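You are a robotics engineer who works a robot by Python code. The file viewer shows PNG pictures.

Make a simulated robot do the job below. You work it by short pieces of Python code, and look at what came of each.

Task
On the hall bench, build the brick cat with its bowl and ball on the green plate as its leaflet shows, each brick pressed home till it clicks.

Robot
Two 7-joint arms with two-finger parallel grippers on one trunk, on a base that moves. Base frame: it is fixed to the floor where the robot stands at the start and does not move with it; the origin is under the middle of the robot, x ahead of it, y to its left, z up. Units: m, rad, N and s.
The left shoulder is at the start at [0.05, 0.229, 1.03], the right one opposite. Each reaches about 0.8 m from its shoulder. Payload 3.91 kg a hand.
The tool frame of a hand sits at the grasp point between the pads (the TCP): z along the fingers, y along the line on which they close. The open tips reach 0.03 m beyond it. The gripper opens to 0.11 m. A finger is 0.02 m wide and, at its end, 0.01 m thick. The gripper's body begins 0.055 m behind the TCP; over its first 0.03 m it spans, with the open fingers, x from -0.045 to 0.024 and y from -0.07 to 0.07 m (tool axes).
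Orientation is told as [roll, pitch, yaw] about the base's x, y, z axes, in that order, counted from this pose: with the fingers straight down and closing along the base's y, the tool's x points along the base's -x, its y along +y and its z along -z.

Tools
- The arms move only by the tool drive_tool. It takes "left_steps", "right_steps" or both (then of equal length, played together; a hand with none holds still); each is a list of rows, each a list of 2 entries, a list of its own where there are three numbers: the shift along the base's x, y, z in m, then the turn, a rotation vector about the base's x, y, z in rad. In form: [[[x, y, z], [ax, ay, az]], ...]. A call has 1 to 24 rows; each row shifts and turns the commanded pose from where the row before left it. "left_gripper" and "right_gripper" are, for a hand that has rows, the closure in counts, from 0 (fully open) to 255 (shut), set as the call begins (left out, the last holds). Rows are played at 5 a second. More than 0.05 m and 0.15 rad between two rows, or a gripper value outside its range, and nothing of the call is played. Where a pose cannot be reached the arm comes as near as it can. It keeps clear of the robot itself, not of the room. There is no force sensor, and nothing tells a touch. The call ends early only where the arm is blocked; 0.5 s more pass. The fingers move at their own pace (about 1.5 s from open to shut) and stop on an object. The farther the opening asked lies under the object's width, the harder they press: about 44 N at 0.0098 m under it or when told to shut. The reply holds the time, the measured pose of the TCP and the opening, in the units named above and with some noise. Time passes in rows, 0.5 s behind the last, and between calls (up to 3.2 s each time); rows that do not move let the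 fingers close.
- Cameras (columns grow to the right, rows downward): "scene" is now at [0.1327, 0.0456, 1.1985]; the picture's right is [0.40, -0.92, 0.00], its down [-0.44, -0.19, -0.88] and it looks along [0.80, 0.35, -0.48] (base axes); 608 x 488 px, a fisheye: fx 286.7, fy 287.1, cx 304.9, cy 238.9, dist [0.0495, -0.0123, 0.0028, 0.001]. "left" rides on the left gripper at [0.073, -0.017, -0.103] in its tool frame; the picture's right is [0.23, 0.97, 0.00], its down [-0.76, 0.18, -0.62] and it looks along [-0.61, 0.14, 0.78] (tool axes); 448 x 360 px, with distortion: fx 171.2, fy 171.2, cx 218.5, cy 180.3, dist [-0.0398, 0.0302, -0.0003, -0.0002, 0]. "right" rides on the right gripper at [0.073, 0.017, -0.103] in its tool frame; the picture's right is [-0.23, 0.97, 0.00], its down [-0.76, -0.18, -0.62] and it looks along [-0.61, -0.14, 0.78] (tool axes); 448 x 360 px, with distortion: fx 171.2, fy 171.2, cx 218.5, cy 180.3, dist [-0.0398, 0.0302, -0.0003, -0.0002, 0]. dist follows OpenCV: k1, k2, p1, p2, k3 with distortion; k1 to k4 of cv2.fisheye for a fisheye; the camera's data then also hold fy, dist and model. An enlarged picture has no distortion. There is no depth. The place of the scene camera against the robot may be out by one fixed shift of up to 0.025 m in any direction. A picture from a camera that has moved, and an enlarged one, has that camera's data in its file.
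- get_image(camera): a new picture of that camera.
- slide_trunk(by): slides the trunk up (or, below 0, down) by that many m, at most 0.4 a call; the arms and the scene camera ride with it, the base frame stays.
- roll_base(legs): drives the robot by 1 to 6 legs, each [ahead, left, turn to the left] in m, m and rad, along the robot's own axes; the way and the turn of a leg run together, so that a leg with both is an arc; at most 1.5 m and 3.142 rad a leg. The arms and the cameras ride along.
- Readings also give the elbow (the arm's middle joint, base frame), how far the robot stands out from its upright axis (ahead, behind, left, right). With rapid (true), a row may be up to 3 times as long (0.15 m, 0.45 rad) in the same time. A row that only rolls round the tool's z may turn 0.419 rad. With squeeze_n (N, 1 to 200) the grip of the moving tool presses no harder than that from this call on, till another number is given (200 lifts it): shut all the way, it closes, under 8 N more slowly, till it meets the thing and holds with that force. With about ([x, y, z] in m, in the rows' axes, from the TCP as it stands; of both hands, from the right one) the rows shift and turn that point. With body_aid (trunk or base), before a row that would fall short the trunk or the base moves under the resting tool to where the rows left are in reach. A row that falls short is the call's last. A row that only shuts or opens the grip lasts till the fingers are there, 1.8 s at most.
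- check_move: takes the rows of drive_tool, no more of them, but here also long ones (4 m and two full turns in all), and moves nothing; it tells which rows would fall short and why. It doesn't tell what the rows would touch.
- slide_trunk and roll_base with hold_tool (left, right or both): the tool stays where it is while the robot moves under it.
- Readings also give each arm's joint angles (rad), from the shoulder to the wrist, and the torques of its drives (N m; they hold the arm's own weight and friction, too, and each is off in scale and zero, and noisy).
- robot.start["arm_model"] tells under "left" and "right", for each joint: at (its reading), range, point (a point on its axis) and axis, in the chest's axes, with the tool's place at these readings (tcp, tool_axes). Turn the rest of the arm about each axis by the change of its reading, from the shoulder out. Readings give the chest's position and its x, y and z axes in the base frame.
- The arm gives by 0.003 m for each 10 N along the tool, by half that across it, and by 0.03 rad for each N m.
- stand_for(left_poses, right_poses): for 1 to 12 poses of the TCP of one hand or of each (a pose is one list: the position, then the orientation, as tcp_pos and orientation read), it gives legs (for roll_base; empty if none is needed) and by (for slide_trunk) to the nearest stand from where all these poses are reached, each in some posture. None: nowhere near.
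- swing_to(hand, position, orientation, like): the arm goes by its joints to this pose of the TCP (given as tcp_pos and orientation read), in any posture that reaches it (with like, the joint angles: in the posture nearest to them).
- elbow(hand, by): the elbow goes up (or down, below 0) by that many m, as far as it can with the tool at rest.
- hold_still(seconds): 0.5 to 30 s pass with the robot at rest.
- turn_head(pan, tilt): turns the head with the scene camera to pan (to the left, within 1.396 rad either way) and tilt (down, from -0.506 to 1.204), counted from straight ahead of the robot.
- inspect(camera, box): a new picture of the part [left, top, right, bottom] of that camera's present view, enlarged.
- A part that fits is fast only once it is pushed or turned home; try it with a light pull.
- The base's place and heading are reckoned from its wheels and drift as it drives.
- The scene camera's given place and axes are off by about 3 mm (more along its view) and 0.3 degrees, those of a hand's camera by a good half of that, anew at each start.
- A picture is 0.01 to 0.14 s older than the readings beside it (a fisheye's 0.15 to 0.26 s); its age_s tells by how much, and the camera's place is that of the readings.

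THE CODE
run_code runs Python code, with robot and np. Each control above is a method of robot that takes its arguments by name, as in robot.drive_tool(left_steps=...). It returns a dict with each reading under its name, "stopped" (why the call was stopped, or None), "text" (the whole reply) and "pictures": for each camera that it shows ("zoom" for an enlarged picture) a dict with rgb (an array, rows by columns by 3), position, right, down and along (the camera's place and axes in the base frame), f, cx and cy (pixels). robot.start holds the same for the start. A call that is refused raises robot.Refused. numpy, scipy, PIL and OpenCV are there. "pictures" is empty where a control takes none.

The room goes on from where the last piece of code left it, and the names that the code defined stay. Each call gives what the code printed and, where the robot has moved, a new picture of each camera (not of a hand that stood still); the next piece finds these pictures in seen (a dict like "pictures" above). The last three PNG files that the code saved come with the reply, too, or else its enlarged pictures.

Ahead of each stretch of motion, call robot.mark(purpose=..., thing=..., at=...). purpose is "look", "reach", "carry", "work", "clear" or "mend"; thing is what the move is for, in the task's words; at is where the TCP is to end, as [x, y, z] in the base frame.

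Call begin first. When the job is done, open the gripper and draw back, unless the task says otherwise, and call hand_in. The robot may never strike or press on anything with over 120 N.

Request:
begin()

```text
The code runs in /workdir/runs/start0.
time: 0.0
left_tcp_pos: [0.3451, 0.2343, 1.1624]
left_orientation: [0.0, -0.001, 0.001]
left_opening: 0.1102
left_joint angles: [-0.194, 2.471, 0.787, 1.684, 2.522, -1.777, 0.689]
left_joint torques: [6.73, 3.97, 3.14, -3.83, -0.02, -0.02, 0.0]
left_elbow: [0.1116, 0.4091, 1.2769]
right_tcp_pos: [0.4158, -0.0058, 1.1626]
right_orientation: [-0.001, 0.0, -0.003]
right_opening: 0.11
right_joint angles: [2.203, 0.117, -1.415, 1.127, -1.054, 2.011, -1.96]
right_joint torques: [9.41, 3.39, 5.27, -2.62, -0.04, 0.01, 0.0]
right_elbow: [0.2973, -0.2466, 1.2166]
trunk travel left (down, up): [-0.25, 0.253]
robot x, y, heading: [-0.0023, -0.0009, 0.002]
stands out: [0.462, 0.295, 0.485, 0.312]
chest position: [-0.0018, -0.0006, 1.0299]
chest axes: [[1.0, 0.0, 0.0], [0.0, 1.0, 0.0], [0.0, 0.0, 1.0]]
head pan, tilt: [0.415, 0.497]
at 0 s; pictures: scene, right, left
```

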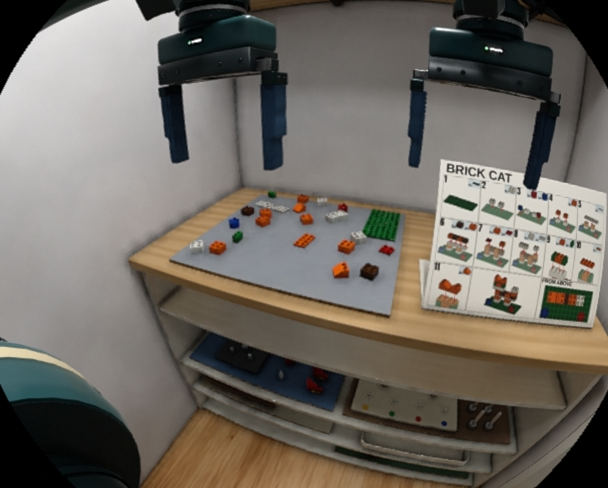

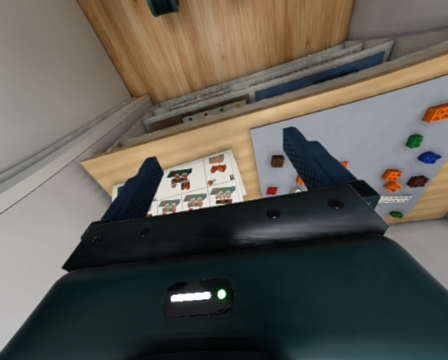

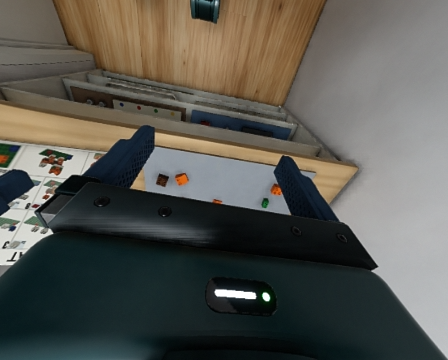

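```python
print(robot.start.keys())
for k,v in robot.start.items():
    if k not in('pictures','text'): print(k,v)
for c,p in robot.start['pictures'].items():
    print(c,{k:(v if k!='rgb' else v.shape) for k,v in p.items()})
r=robot.inspect(camera='scene',box=[420,150,608,335])
r=robot.inspect(camera='scene',box=[170,170,420,320])
print(r['text'])
print({k:(v if k!='rgb' else v.shape) for k,v in r['pictures']['zoom'].items()})
```

```text
dict_keys(['stopped', 'text', 'time', 'left_tcp_pos', 'left_orientation', 'left_opening', 'left_joint angles', 'left_joint torques', 'left_elbow', 'right_tcp_pos', 'right_orientation', 'right_opening', 'right_joint angles', 'right_joint torques', 'right_elbow', 'trunk travel left (down, up)', 'robot x, y, heading', 'stands out', 'chest position', 'chest axes', 'head pan, tilt', 'pictures', 'arm_model'])
stopped None
time 0.0
left_tcp_pos [0.3451, 0.2343, 1.1624]
left_orientation [0.0, -0.001, 0.001]
left_opening 0.1102
left_joint angles [-0.194, 2.471, 0.787, 1.684, 2.522, -1.777, 0.689]
left_joint torques [6.73, 3.97, 3.14, -3.83, -0.02, -0.02, 0.0]
left_elbow [0.1116, 0.4091, 1.2769]
right_tcp_pos [0.4158, -0.0058, 1.1626]
right_orientation [-0.001, 0.0, -0.003]
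right_opening 0.11
right_joint angles [2.203, 0.117, -1.415, 1.127, -1.054, 2.011, -1.96]
right_joint torques [9.41, 3.39, 5.27, -2.62, -0.04, 0.01, 0.0]
right_elbow [0.2973, -0.2466, 1.2166]
trunk travel left (down, up) [-0.25, 0.253]
robot x, y, heading [-0.0023, -0.0009, 0.002]
stands out [0.462, 0.295, 0.485, 0.312]
chest position [-0.0018, -0.0006, 1.0299]
chest axes [[1.0, 0.0, 0.0], [0.0, 1.0, 0.0], [0.0, 0.0, 1.0]]
head pan, tilt [0.415, 0.497]
arm_model {'left': {'at': [-0.19408, 2.47086, 0.78627, 1.68494, 2.52287, -1.77744, 0.68941], 'range': [[-1.15192, 2.96706], [-0.40143, 2.56563], [-2.56563, 2.56563], [0.03491, 2.51327], [-2.86234, 2.86234], [-2.00713, 2.00713], [-3.00197, 3.00197]], 'point': [[0.05, 0.1646, 0.0], [0.05, 0.229, 0.0], [0.0641, 0.2868, 0.0715], [0.1124, 0.4106, 0.2442], [0.1898, 0.362, 0.2799], [0.3439, 0.2352, 0.3219], [0.344, 0.2352, 0.2669]], 'axis': [[0.0, -1.0, 0.0], [0.9812, 0.0, -0.1929], [-0.1512, -0.6215, -0.7687], [0.6097, 0.5534, -0.5674], [-0.7558, 0.6216, -0.2058], [-0.6352, -0.7724, -0.0003], [-0.0006, 0.0001, 1.0]], 'slides': [False, False, False, False, False, False, False], 'tcp': [0.3441, 0.2352, 0.1319], 'tool_axes': [[-1.0, -0.0012, -0.0006], [-0.0012, 1.0, -0.0001], [0.0006, -0.0001, -1.0]]}, 'right': {'at': [2.20226, 0.11694, -1.41529, 1.12818, -1.05435, 2.00992, -1.9607], 'range': [[-1.15192, 2.96706], [-0.40143, 2.56563], [-2.56563, 2.56563], [0.03491, 2.51327], [-2.86234, 2.86234], [-2.00713, 2.00713], [-3.00197, 3.00197]], 'point': [[0.05, -0.1646, 0.0], [0.05, -0.229, 0.0], [0.1246, -0.2399, 0.0545], [0.2985, -0.2456, 0.1856], [0.3461, -0.1758, 0.2354], [0.4165, -0.0051, 0.3222], [0.4165, -0.0051, 0.2672]], 'axis': [[0.0, -1.0, 0.0], [0.5903, 0.0, -0.8072], [0.8016, -0.1167, 0.5863], [-0.5978, -0.1539, 0.7867], [0.3448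, 0.8366, 0.4256], [-0.9245, 0.3812, -0.0003], [0.0005, 0.0003, -1.0]], 'slides': [False, False, False, False, False, False, False], 'tcp': [0.4166, -0.005, 0.1322], 'tool_axes': [[-1.0, 0.0011, -0.0005], [0.0011, 1.0, 0.0003], [0.0005, 0.0003, -1.0]]}}
scene {'position': array([0.1327, 0.0456, 1.1985]), 'right': array([ 0.4032, -0.9151,  0.    ]), 'down': array([-0.4364, -0.1923, -0.879 ]), 'along': array([ 0.8044,  0.3544, -0.4769]), 'f': 286.7, 'cx': 304.9, 'cy': 238.9, 'fy': 287.1, 'dist': array([ 0.0495, -0.0123,  0.0028,  0.001 ]), 'model': 'fisheye', 'age_s': 0.247, 'rgb': (488, 608, 3)}
right {'position': array([0.345 , 0.0117, 1.2652]), 'right': array([2.292e-01, 9.734e-01, 6.000e-04]), 'down': array([ 0.7611, -0.1796,  0.6232]), 'along': array([ 0.6067, -0.1424, -0.782 ]), 'f': 171.2, 'cx': 218.5, 'cy': 180.3, 'fy': 171.2, 'dist': array([-0.0398,  0.0302, -0.0003, -0.0002,  0.    ]), 'model': 'radial', 'age_s': 0.016, 'rgb': (360, 448, 3)}
left {'position': array([0.2717, 0.218 , 1.265 ]), 'right': array([-2.277e-01,  9.737e-01, -4.000e-04]), 'down': array([0.7616, 0.1784, 0.623 ]), 'along': array([ 0.6066,  0.1416, -0.7823]), 'f': 171.2, 'cx': 218.5, 'cy': 180.3, 'fy': 171.2, 'dist': array([-0.0398,  0.0302, -0.0003, -0.0002,  0.    ]), 'model': 'radial', 'age_s': 0.023, 'rgb': (360, 448, 3)}
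2.24 times; it has an f, cx and cy of its own
{'position': array([0.1327, 0.0456, 1.1985]), 'right': array([ 0.4032, -0.9151,  0.    ]), 'down': array([-0.4364, -0.1923, -0.879 ]), 'along': array([ 0.8044,  0.3544, -0.4769]), 'f': 641.9, 'cx': 330.8, 'cy': 288.2, 'age_s': 0.247, 'rgb': (608, 608, 3)}
at 0 s; pictures: 002_zoom.png, 003_zoom.png
```

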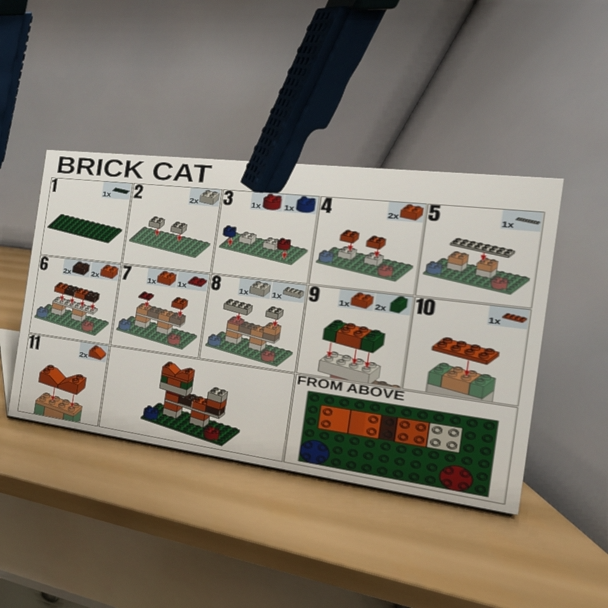

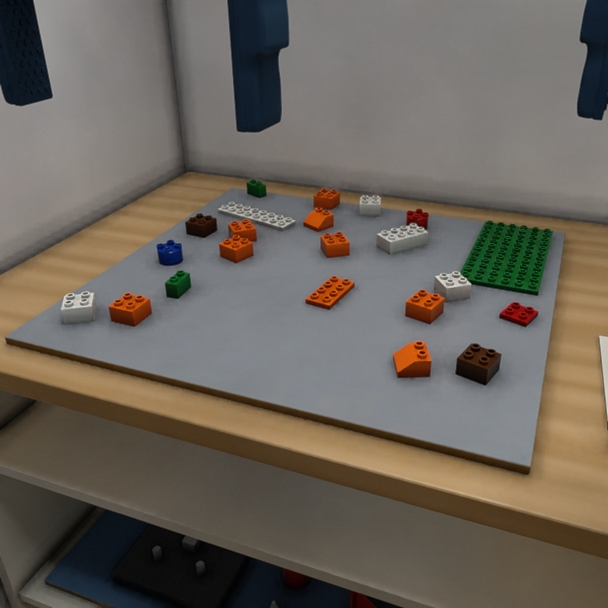

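```python
from PIL import Image
import cv2
def zoom(cam,box,name=None):
    r=robot.inspect(camera=cam,box=[int(b) for b in box]); p=r['pictures']['zoom']
    if name: Image.fromarray(p['rgb']).save(name)
    return p
a=zoom('scene',[436,168,520,252])
b=zoom('scene',[500,178,584,262])
c=zoom('scene',[545,190,607,262])
print(a['f'],b['f'],c['f'])
```

```text
1400.0 1003.6 1086.1
at 0 s; pictures: 004_zoom.png, 005_zoom.png, 006_zoom.png
```

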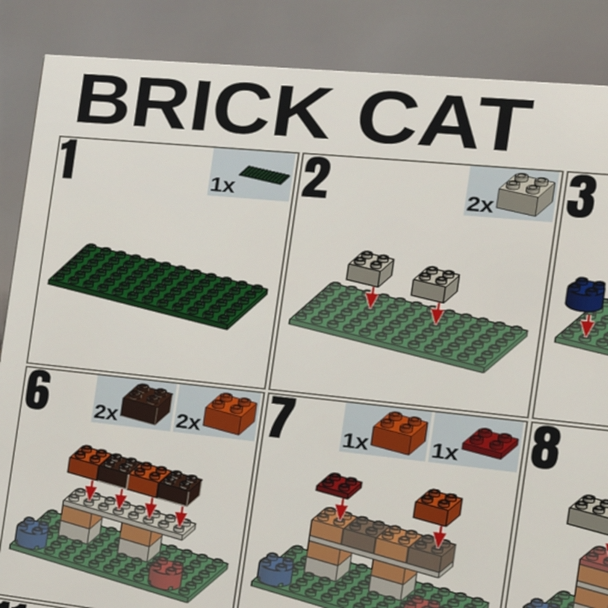

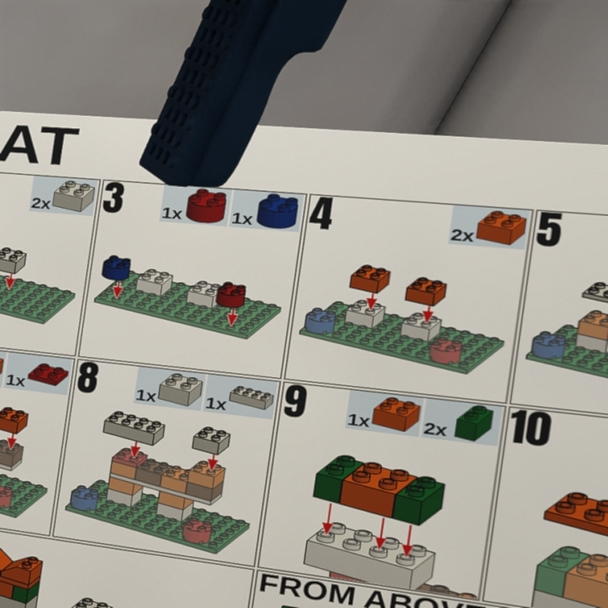

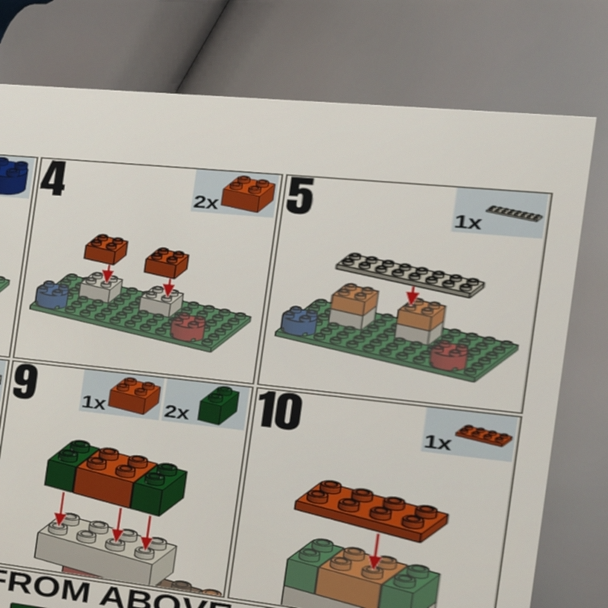

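```python
a=zoom('scene',[536,275,600,325],'a.png')
b=zoom('scene',[472,265,536,320],'b.png')
c=zoom('scene',[428,260,474,312],'c.png')
print(a['f'],b['f'],c['f'])
```

```text
1039.6 1589.8 2268.1
at 0 s; pictures: a.png, b.png, c.png
```

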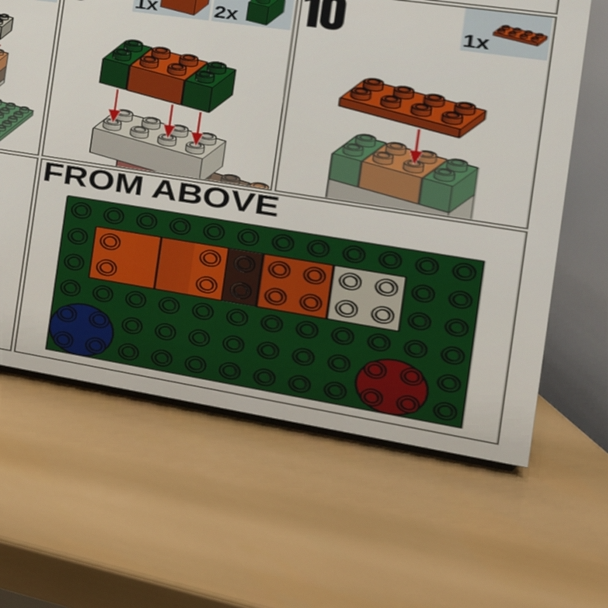

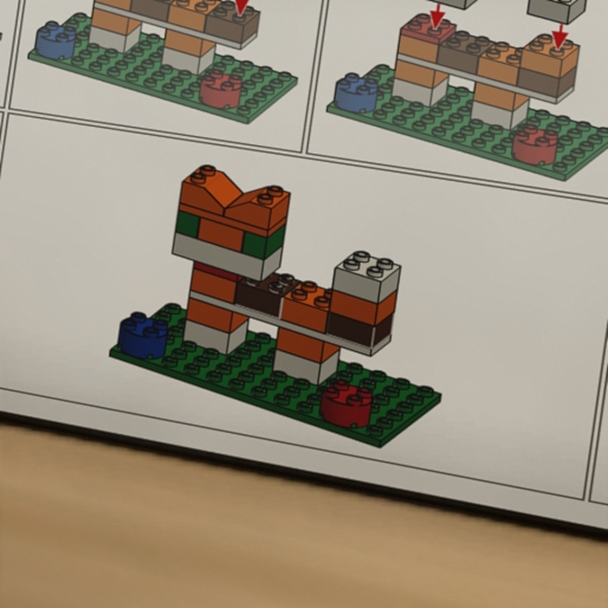

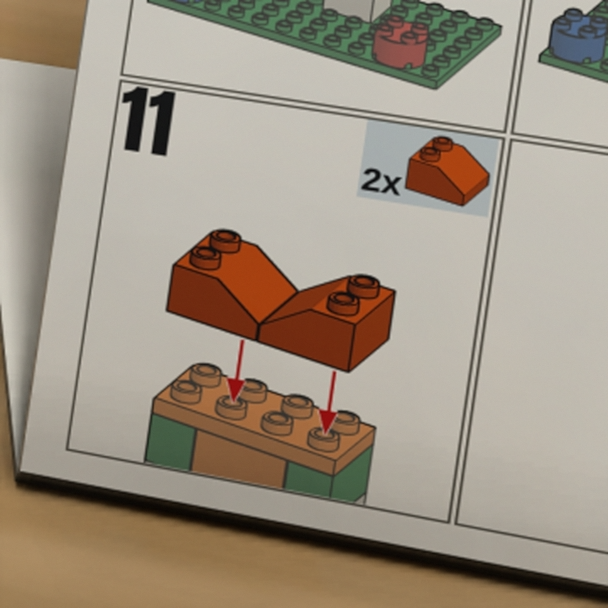

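```python
a=zoom('scene',[476,180,520,224],'a.png')
b=zoom('scene',[436,215,486,265],'b.png')
c=zoom('scene',[476,220,546,280],'c.png')
print(a['f'],b['f'],c['f'])
```

```text
2268.1 2268.1 1487.3
at 0 s; pictures: a.png, b.png, c.png
```

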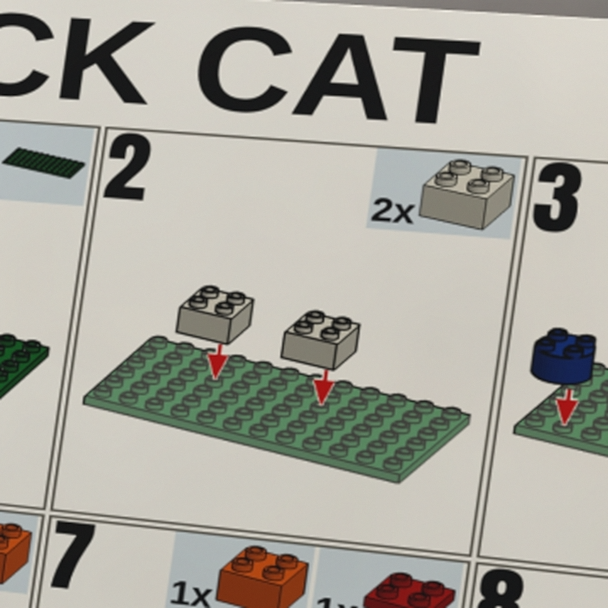

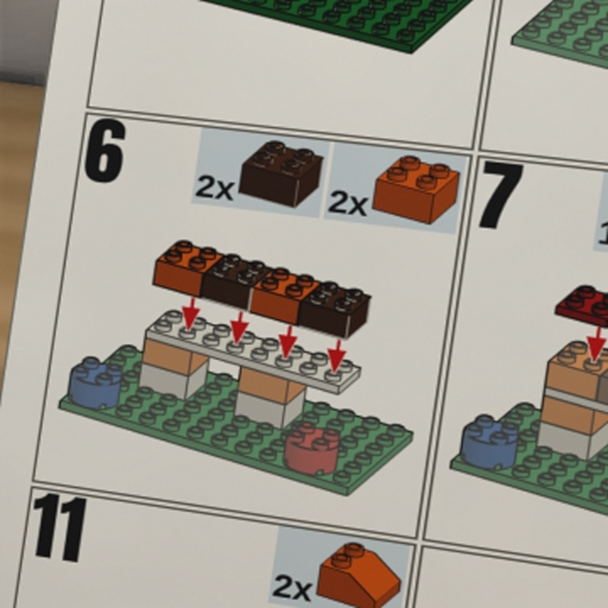

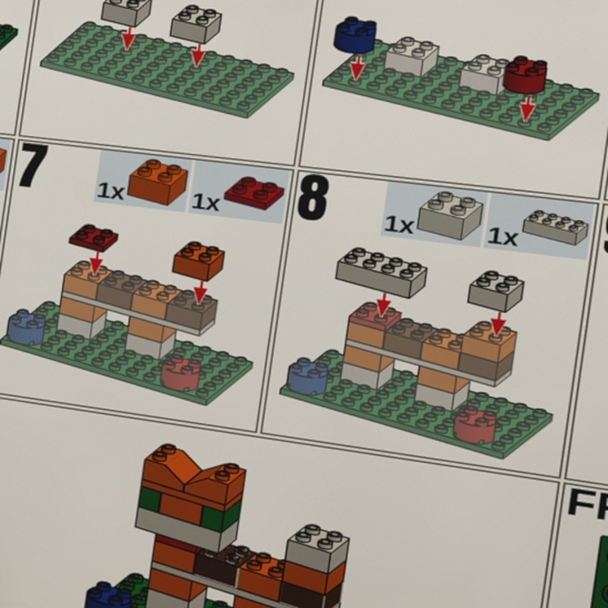

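```python
a=zoom('scene',[320,195,420,295],'d.png')
b=zoom('scene',[250,180,350,280],'e.png')
c=zoom('scene',[180,180,280,280],'f.png')
print(a['f'],b['f'],c['f'])
```

```text
1629.8 1707.5 1601.0
at 0 s; pictures: d.png, e.png, f.png
```

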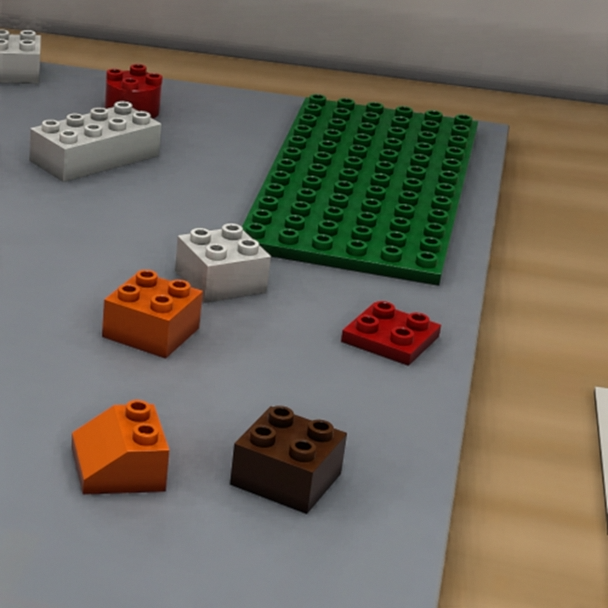

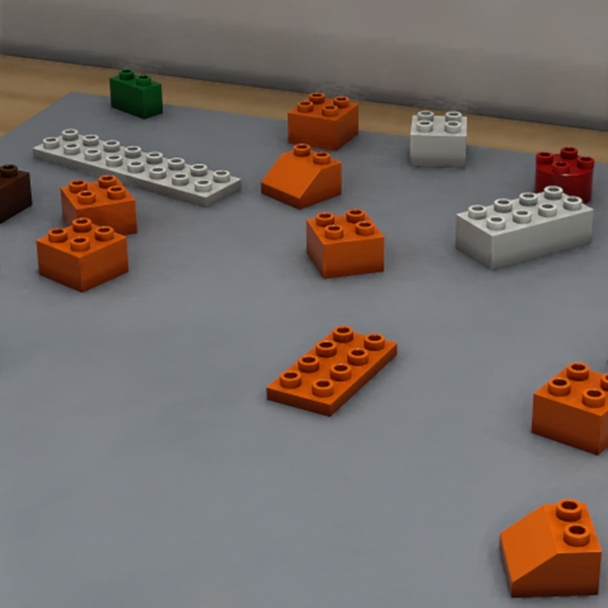

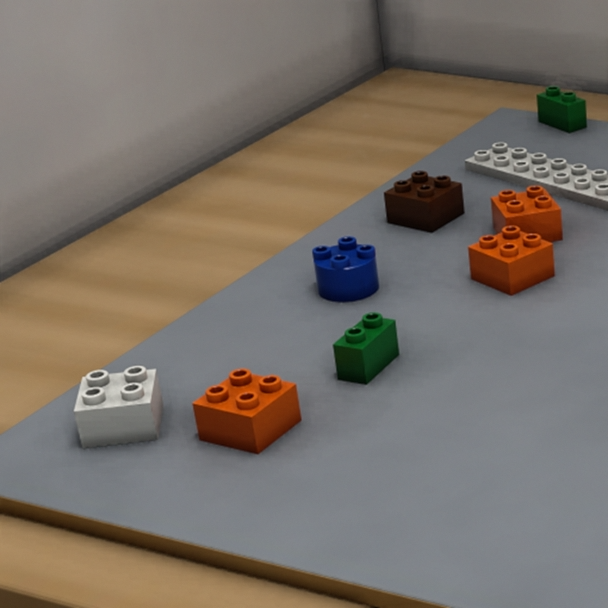

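```python
lib = r'''
import numpy as np, cv2
from PIL import Image, ImageDraw
from scipy.spatial.transform import Rotation as Rot
from scipy.optimize import least_squares
def camR(p): return np.array([p['right'],p['down'],p['along']],float)
def proj(p,X):
    X=np.atleast_2d(np.array(X,float)); c=(X-p['position'])@camR(p).T
    x=c[:,0]/c[:,2]; y=c[:,1]/c[:,2]
    m=p.get('model'); fy=p.get('fy',p['f'])
    if m=='fisheye':
        r=np.hypot(c[:,0],c[:,1]); th=np.arctan2(r,c[:,2]); k=p['dist']
        td=th*(1+k[0]*th**2+k[1]*th**4+k[2]*th**6+k[3]*th**8)
        x=c[:,0]/np.maximum(r,1e-9)*td; y=c[:,1]/np.maximum(r,1e-9)*td
    elif m=='radial':
        k1,k2,p1,p2,k3=p['dist']; r2=x*x+y*y; s=1+k1*r2+k2*r2**2+k3*r2**3
        x,y=x*s+2*p1*x*y+p2*(r2+2*x*x), y*s+p1*(r2+2*y*y)+2*p2*x*y
    return np.c_[p['f']*x+p['cx'],fy*y+p['cy']]
def ray(p,uv):
    uv=np.atleast_2d(np.array(uv,float)); m=p.get('model'); fy=p.get('fy',p['f'])
    K=np.array([[p['f'],0,p['cx']],[0,fy,p['cy']],[0,0,1]])
    if m=='fisheye': n=cv2.fisheye.undistortPoints(uv[:,None,:],K,np.array(p['dist'],float))[:,0]
    elif m=='radial': n=cv2.undistortPointsIter(uv[:,None,:],K,np.array(p['dist'],float),None,None,(3,50,1e-9))[:,0]
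    else: n=(uv-[p['cx'],p['cy']])/p['f']
    d=np.c_[n,np.ones(len(n))]@camR(p)
    return d/np.linalg.norm(d,axis=1)[:,None]
def onz(p,uv,z):
    d=ray(p,uv); t=(z-p['position'][2])/d[:,2]
    return p['position']+d*t[:,None]
def tri(obs):
    A=np.zeros((3,3));b=np.zeros(3)
    for p,uv in obs:
        d=ray(p,uv)[0]; M=np.eye(3)-np.outer(d,d); A+=M;b+=M@p['position']
    X=np.linalg.solve(A,b)
    return X,[np.linalg.norm(np.cross(X-p['position'],ray(p,uv)[0])) for p,uv in obs]
'''
open('lib.py','w').write(lib); exec(lib)
np.set_printoptions(precision=4,suppress=True,linewidth=150)
S0=robot.get_image(camera='scene')['pictures']['scene']
zp=zoom('scene',[356,195,416,255],'a.png')
zl=zoom('left',[140,150,215,225],'b.png')
zr=zoom('right',[255,140,330,215],'c.png')
```

```text
at 0 s; pictures: a.png, b.png, c.png
```

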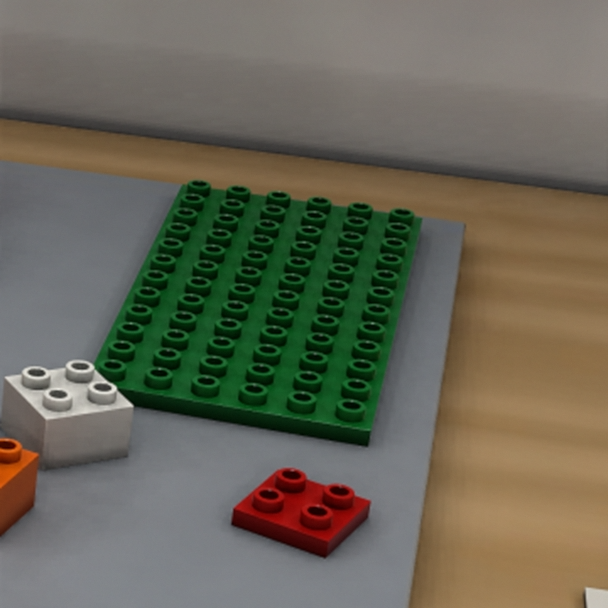

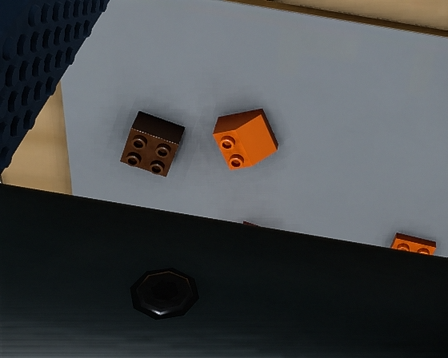

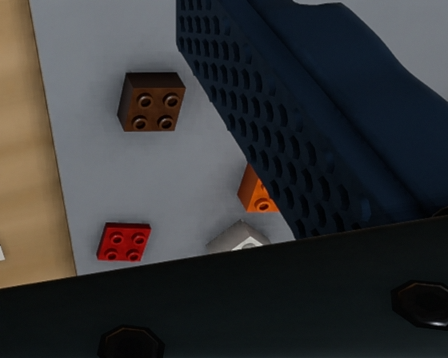

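```python
zs=zoom('scene',[320,195,420,295])
sc=[(281,414),(321,427),(301,446),(263,433)]  # far-left, far-right, near-right, near-left
L=[(156,167),(133,160),(140,143),(163,150)]
Rr=[(166,123),(139,123),(145,101),(171,101)]
for s,l,r in zip(sc,L,Rr):
    print(tri([(zl,l),(zr,r)]),tri([(zs,s),(zl,l),(zr,r)]))
for z in [0.76,0.77,0.78,0.79,0.8]:
    P=onz(zp,[(198,185),(401,213),(350,406),(112,366)],z)
    print(z,P[:,:2].ravel(),np.linalg.norm(P[0]-P[1])/5,np.linalg.norm(P[1]-P[2])/11,np.linalg.norm(P[2]-P[3])/5,np.linalg.norm(P[3]-P[0])/11)
```

```text
(array([0.656 , 0.1252, 0.8477]), [np.float64(0.001098455780631248), np.float64(0.001098455780631247)]) (array([0.6489, 0.1249, 0.8588]), [np.float64(0.0033294511964491774), np.float64(0.00395862547705244), np.float64(0.002157244626326934)])
(array([0.6541, 0.1096, 0.8461]), [np.float64(0.0005498918700689372), np.float64(0.0005498918700688287)]) (array([0.6461, 0.1096, 0.8585]), [np.float64(0.0036661447916159955), np.float64(0.004002798006322365), np.float64(0.002579838050411903)])
(array([0.6389, 0.1137, 0.8453]), [np.float64(0.0006809842495266256), np.float64(0.000680984249526686)]) (array([0.631 , 0.1136, 0.8583]), [np.float64(0.0037977770745571326), np.float64(0.004220257621297489), np.float64(0.002711654180584257)])
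(array([0.6418, 0.1289, 0.8456]), [np.float64(0.0011265773300865145), np.float64(0.0011265773300865479)]) (array([0.6342, 0.1283, 0.8581]), [np.float64(0.0037208859791810866), np.float64(0.004395433957394978), np.float64(0.0023909142370923966)])
0.76 [1.2114 0.2137 1.2158 0.116  1.0011 0.1087 0.9973 0.2065] 0.019568692623069518 0.01953526103833371 0.019561818924075748 0.01947500597560284
0.77 [1.1868 0.2099 1.1911 0.1144 0.9813 0.1073 0.9776 0.2028] 0.019122428253102144 0.01908975907622802 0.019115711308931492 0.019030878131233327
0.78 [1.1622 0.2061 1.1664 0.1128 0.9614 0.1059 0.9579 0.1991] 0.018676163883134762 0.01864425711412236 0.018669603693787222 0.018586750286863817
0.79 [1.1376 0.2022 1.1417 0.1112 0.9416 0.1044 0.9381 0.1955] 0.018229899513167384 0.01819875515201669 0.018223496078642973 0.01814262244249432
0.8 [1.113  0.1984 1.117  0.1096 0.9218 0.103  0.9184 0.1918] 0.017783635143200006 0.017753253189910997 0.01777738846349871 0.01769849459812481
at 0 s; pictures: 020_zoom.png
```

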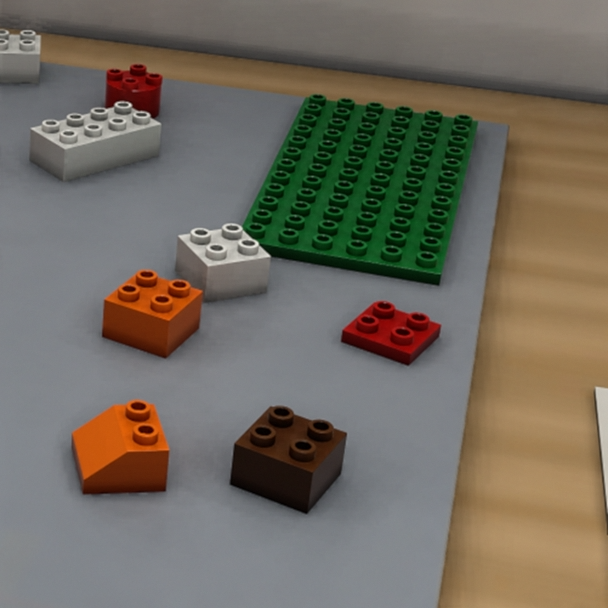

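```python
Image.fromarray(cv2.resize(S0['rgb'],None,fx=2,fy=2,interpolation=cv2.INTER_CUBIC)).save('a.png')
zt=zoom('scene',[200,0,480,160],'b.png')
for n,uv in dict(bench_nl=(128,257),bench_fl=(243,187),bench_nr=(600,358),bench_mid=(390,330),mat_nl=(171,259),mat_nr=(391,313),mat_fr=(405,211),leaf_bl=(421,308),leaf_br=(592,328),back=(420,205)).items():
    print(n,onz(S0,uv,0.826))
```

```text
bench_nl [[0.4733 0.7203 0.826 ]]
bench_fl [[1.0761 0.7473 0.826 ]]
bench_nr [[ 0.5461 -0.4067  0.826 ]]
bench_mid [[0.5113 0.0469 0.826 ]]
mat_nl [[0.5243 0.5926 0.826 ]]
mat_nr [[0.5567 0.0532 0.826 ]]
mat_fr [[1.0874 0.0857 0.826 ]]
leaf_bl [[ 0.5919 -0.0026  0.826 ]]
leaf_br [[ 0.6397 -0.4229  0.826 ]]
back [[1.1755 0.0369 0.826 ]]
at 0 s; pictures: a.png, b.png
```

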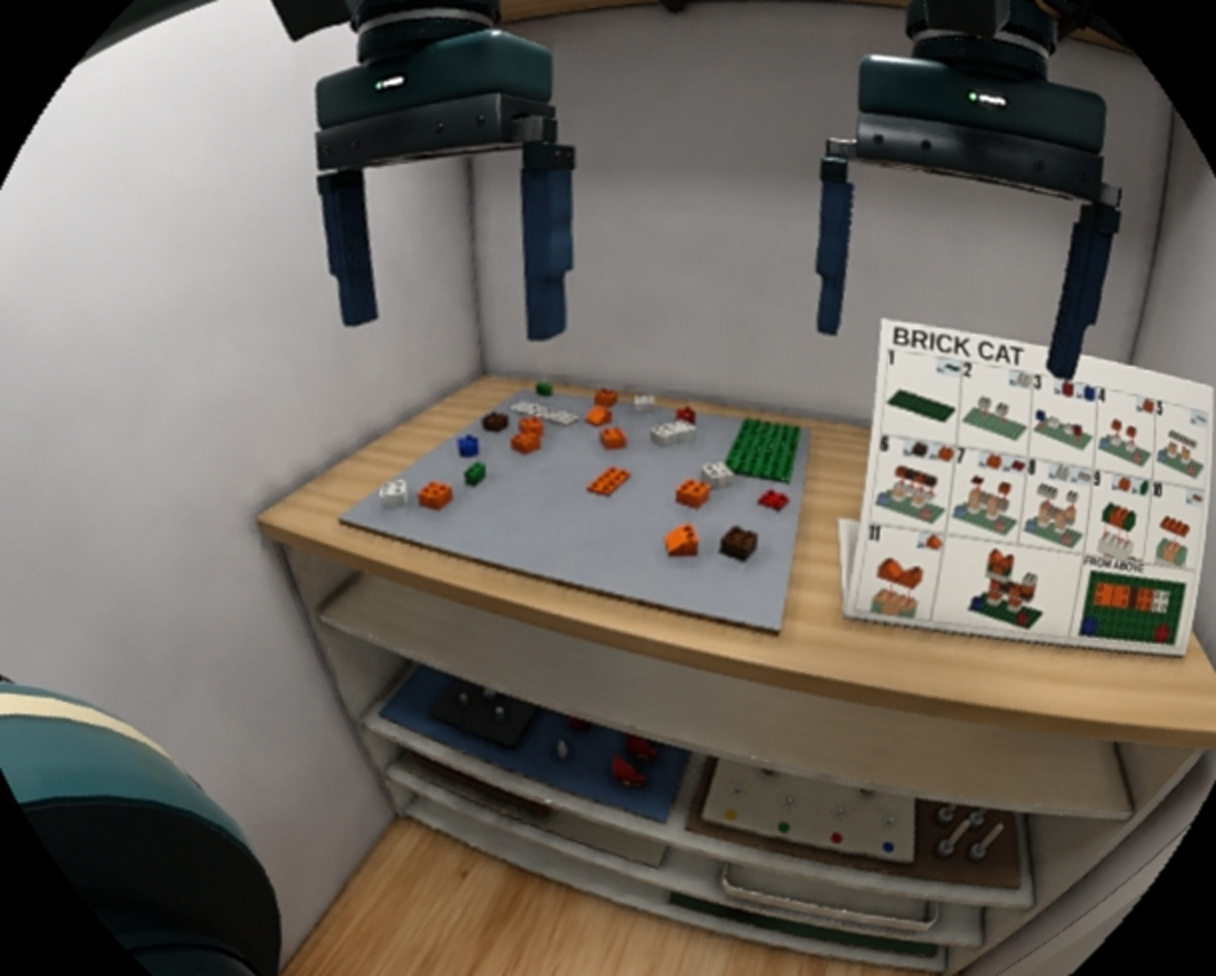

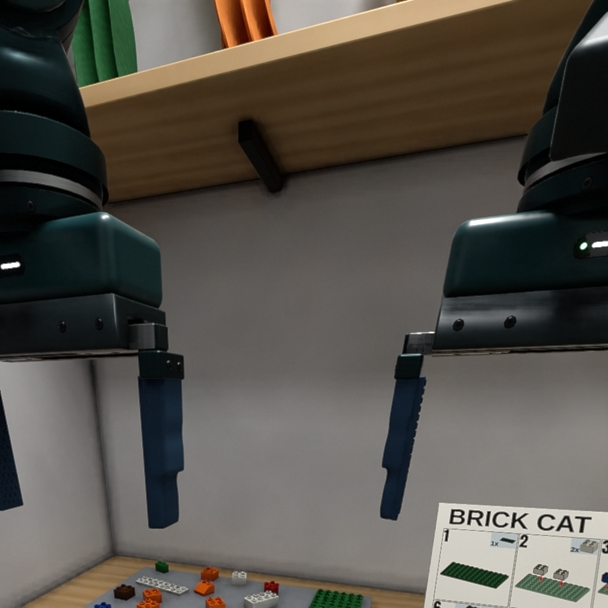

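```python
def onx(p,uv,x):
    d=ray(p,uv); t=(x-p['position'][0])/d[:,0]; return p['position']+d*t[:,None]
print('shelf back',onx(zt,[(110,203),(280,175),(525,135)],1.14))
zb=onx(zt,[(280,175)],1.14)[0,2]
print('shelf front',onz(zt,[(85,105),(300,60),(570,12)],zb))
print('leaflet top', onx(S0,[(441,160)],0.70),onx(S0,[(441,160)],0.75))
# rough brick positions (top centre of studs) in scene frame
zA=zoom('scene',[170,170,420,320])
rough=dict(W1=(78,297),O1=(130,299),G1=(178,275),BL=(170,245),B1=(201,218),O2=(236,241),O3=(242,225),P8=(257,212),G2=(256,183),O4=(327,192),S1=(321,210),W2=(370,199),O5=(335,237),RD=(417,213),W4=(402,230),P4=(330,288),W3=(452,277),O6=(425,297),RP=(519,310),S2=(417,349),B2=(479,352))
for k,uv in rough.items():
    z=0.829+(0.011 if k in('P8','P4','RP') else 0.0237)
    print(k,onz(zA,uv,z)[0])
am=robot.start['arm_model']
```

```text
shelf back [[ 1.14    0.7156  1.5447]
 [ 1.14    0.3609  1.5392]
 [ 1.14   -0.0054  1.5332]]
shelf front [[ 0.8356  0.5396  1.5392]
 [ 0.8639  0.258   1.5392]
 [ 0.9034 -0.0074  1.5392]]
leaflet top [[0.7    0.014  1.0934]] [[0.75   0.0113 1.0842]]
W1 [0.5851 0.5493 0.8527]
O1 [0.6046 0.4939 0.8527]
G1 [0.6734 0.4799 0.8527]
BL [0.7393 0.5394 0.8527]
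B1 [0.8325 0.5546 0.8527]
O2 [0.7844 0.4681 0.8527]
O3 [0.8339 0.4885 0.8527]
P8 [0.912  0.5098 0.84  ]
G2 [0.9939 0.5573 0.8527]
O4 [1.0017 0.435  0.8527]
S1 [0.9288 0.412  0.8527]
W2 [0.9999 0.3626 0.8527]
O5 [0.8483 0.3548 0.8527]
RD [0.974  0.2805 0.8527]
W4 [0.9064 0.2809 0.8527]
P4 [0.7375 0.3131 0.84  ]
W3 [0.7981 0.1842 0.8527]
O6 [0.7392 0.1994 0.8527]
RP [0.7749 0.1019 0.84  ]
S2 [0.6372 0.1773 0.8527]
B2 [0.6561 0.1216 0.8527]
at 0 s; pictures: 022_zoom.png
```

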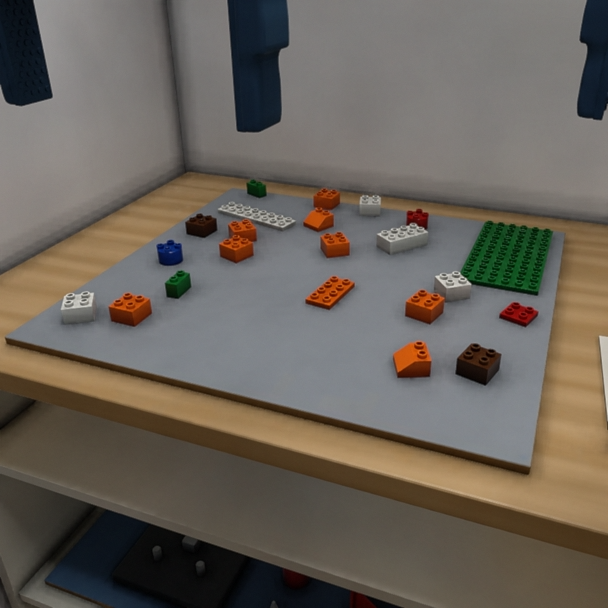

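```python
zl2=zoom('left',[60,0,380,140],'a.png')
zr2=zoom('right',[40,0,360,140],'b.png')
for name,kw in dict(L=dict(left_poses=[[1.0,0.56,0.86,0,0,0],[1.0,0.43,0.86,0,0,0],[0.585,0.55,0.86,0,0,0],[0.98,0.145,0.86,0,0,0],[0.98,0.145,1.0,0,0,0]]),
   R=dict(right_poses=[[0.98,0.145,0.86,0,0,0],[0.98,0.145,1.0,0,0,0],[0.65,0.12,0.86,0,0,0]])).items():
    try:
        r=robot.stand_for(**kw); print(name,r['text'])
    except Exception as e: print(e)
```

```text
L legs: None
by: None
R legs: None
by: None
at 0 s; pictures: scene, a.png, b.png
```

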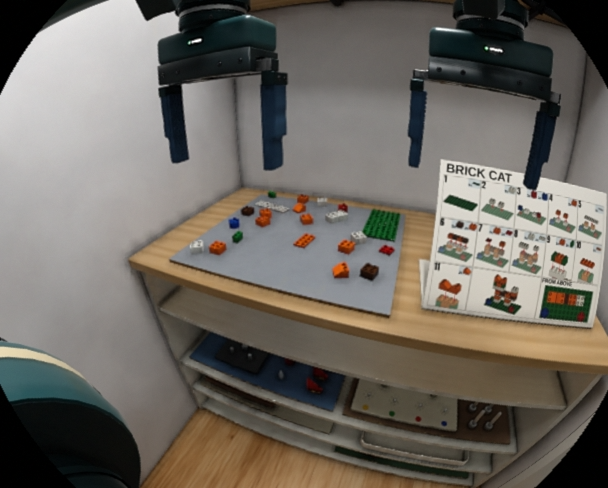

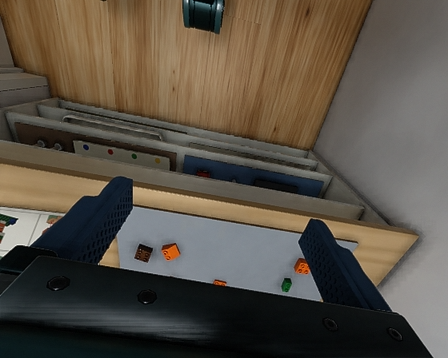

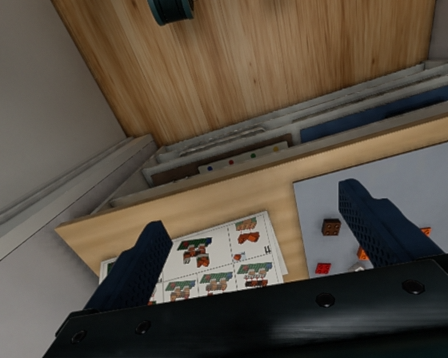

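```python
print(ray(zl2,[(203,30),(105,0)]), onz(zl2,[(203,32),(105,0)],0.1))
print(ray(zr2,[(175,22)]), onz(zr2,[(175,22)],0.1))
print('floor edges', onz(zl2,[(312,150),(60,98),(370,0)],0.0), onz(zr2,[(160,146),(128,137),(430,62)],0.0))
for ps in ([[0.95,0.145,0.86,0,0,0]],[[0.8,0.145,0.86,0,0,0]],[[1.0,0.43,0.86,0,0,0]],[[0.7,0.3,0.86,0,0,0]]):
    for h in ('left','right'):
        r=robot.stand_for(**{h+'_poses':ps}); print(ps,h,r['text'].replace('\n',' '))
r=robot.check_move(left_steps=[[[0.6,-0.09,-0.3],[0,0,0]]]); print(r['text'])
```

```text
[[-0.068  -0.0751 -0.9949]
 [-0.0621 -0.3421 -0.9376]] [[ 0.1972  0.131   0.1   ]
 [ 0.1945 -0.207   0.1   ]]
[[-0.1453 -0.1883 -0.9713]] [[ 0.1707 -0.2142  0.1   ]]
floor edges [[ 0.4961  0.7391  0.    ]
 [ 0.5501 -0.4613  0.    ]
 [-0.0342  0.7068  0.    ]] [[ 0.5524 -0.4927  0.    ]
 [ 0.4785 -0.6261  0.    ]
 [ 0.5084  0.7447  0.    ]]
[[0.95, 0.145, 0.86, 0, 0, 0]] left legs: [[0.225, -0.15, 0.0], [0.0, 0.0, -1.047]] by: 0.0
[[0.95, 0.145, 0.86, 0, 0, 0]] right legs: [[0.225, -0.15, 0.0], [0.0, 0.0, 1.571]] by: 0.0
[[0.8, 0.145, 0.86, 0, 0, 0]] left legs: [[0.225, -0.15, 0.0], [0.0, 0.0, -0.262]] by: 0.0
[[0.8, 0.145, 0.86, 0, 0, 0]] right legs: [[0.15, 0.0, 0.0], [0.0, 0.0, 1.047]] by: 0.0
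[[1.0, 0.43, 0.86, 0, 0, 0]] left legs: None by: None
[[1.0, 0.43, 0.86, 0, 0, 0]] right legs: None by: None
[[0.7, 0.3, 0.86, 0, 0, 0]] left legs: [[0.15, 0.0, 0.0], [0.0, 0.0, -0.262]] by: 0.0
[[0.7, 0.3, 0.86, 0, 0, 0]] right legs: [[0.15, 0.3, 0.0], [0.0, 0.0, 0.262]] by: 0.0
left hand would fall short: row 1 (row 1: joint 2 at its end (1 is at the shoulder); short by 0.491 m and 0.0 rad; no clear posture reaches the last pose from here; it does with the base 0.45 m ahead and 0.0 to the left; with body_aid the robot looks for a place from which the rows are in reach)
at 0 s; pictures: scene
```

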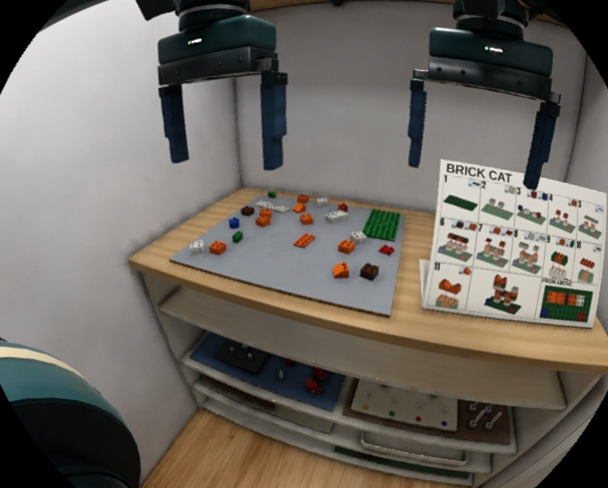

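```python
z1=zoom('scene',[100,380,500,487],'a.png')
z2=zoom('left',[150,0,260,60],'b.png')
z3=zoom('right',[110,0,300,60],'c.png')
```

```text
at 0 s; pictures: a.png, b.png, c.png
```

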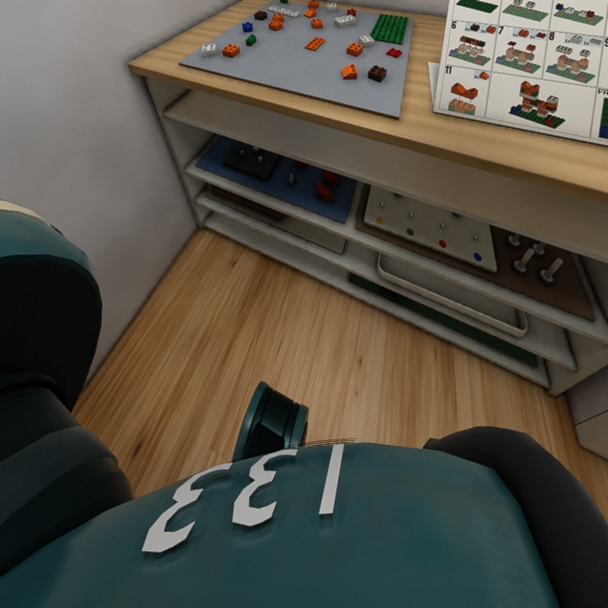

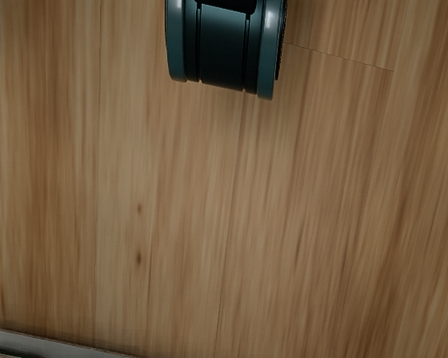

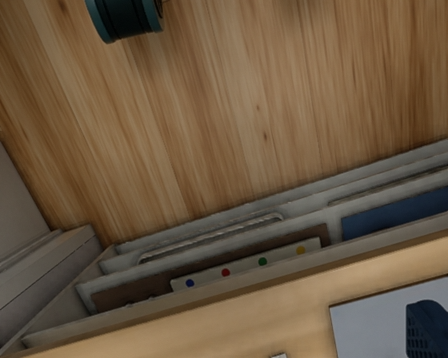

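```python
print(tri([(z1,(262,381)),(z2,(271,99))]),tri([(z1,(307,405)),(z2,(170,78))]))
print(onz(z3,[(108,42),(162,29)],0.1))
print('floor line',onz(z1,[(203,226),(548,391),(75,400),(608,480)],0.0))
import itertools,time
t=time.time()
for h in ('left','right'):
  for y in (0.145,0.3,0.43,0.56):
    for x in (0.9,0.95,1.0,1.03):
        r=robot.stand_for(**{h+'_poses':[[x,y,0.86,0,0,0]]}); print(h,x,y,r['legs'],r['by'])
print(time.time()-t)
```

```text
(array([0.2159, 0.1931, 0.4201]), [np.float64(0.0050616583449457), np.float64(0.005061658344945673)]) (array([0.2235, 0.1051, 0.4371]), [np.float64(0.004468195203585483), np.float64(0.00446819520358545)])
[[ 0.1664 -0.2653  0.1   ]
 [ 0.1742 -0.147   0.1   ]]
floor line [[ 0.5104  0.7173  0.    ]
 [ 0.5693 -0.4624  0.    ]
 [ 0.0355  0.7118  0.    ]
 [ 0.4686 -0.553   0.    ]]
left 0.9 0.145 [[0.225, -0.15, 0.0], [0.0, 0.0, -1.047]] 0.0
left 0.95 0.145 [[0.225, -0.15, 0.0], [0.0, 0.0, -1.047]] 0.0
left 1.0 0.145 None None
left 1.03 0.145 None None
left 0.9 0.3 [[0.15, 0.15, 0.0], [0.0, 0.0, -1.047]] 0.0
left 0.95 0.3 [[0.15, 0.225, 0.0], [0.0, 0.0, -1.047]] 0.0
left 1.0 0.3 None None
left 1.03 0.3 None None
left 0.9 0.43 [[0.15, 0.3, 0.0], [0.0, 0.0, -1.047]] 0.0
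left 0.95 0.43 [[0.15, 0.3, 0.0], [0.0, 0.0, -1.047]] 0.0
left 1.0 0.43 None None
left 1.03 0.43 None None
left 0.9 0.56 [[0.15, 0.375, 0.0], [0.0, 0.0, -1.047]] 0.0
left 0.95 0.56 None None
left 1.0 0.56 None None
left 1.03 0.56 None None
right 0.9 0.145 [[0.15, 0.15, 0.0], [0.0, 0.0, 1.047]] 0.0
right 0.95 0.145 [[0.225, -0.15, 0.0], [0.0, 0.0, 1.571]] 0.0
right 1.0 0.145 None None
right 1.03 0.145 None None
right 0.9 0.3 [[0.15, 0.3, 0.0], [0.0, 0.0, 1.047]] 0.0
right 0.95 0.3 [[0.15, 0.375, 0.0], [0.0, 0.0, 1.047]] 0.0
right 1.0 0.3 None None
right 1.03 0.3 None None
right 0.9 0.43 [[0.15, 0.3, 0.0], [0.0, 0.0, 1.571]] 0.0
right 0.95 0.43 [[0.15, 0.3, 0.0], [0.0, 0.0, 1.571]] 0.0
right 1.0 0.43 None None
right 1.03 0.43 None None
right 0.9 0.56 [[0.15, 0.375, 0.0], [0.0, 0.0, 1.571]] 0.0
right 0.95 0.56 None None
right 1.0 0.56 None None
right 1.03 0.56 None None
11.51363205909729
at 0 s; pictures: scene
```

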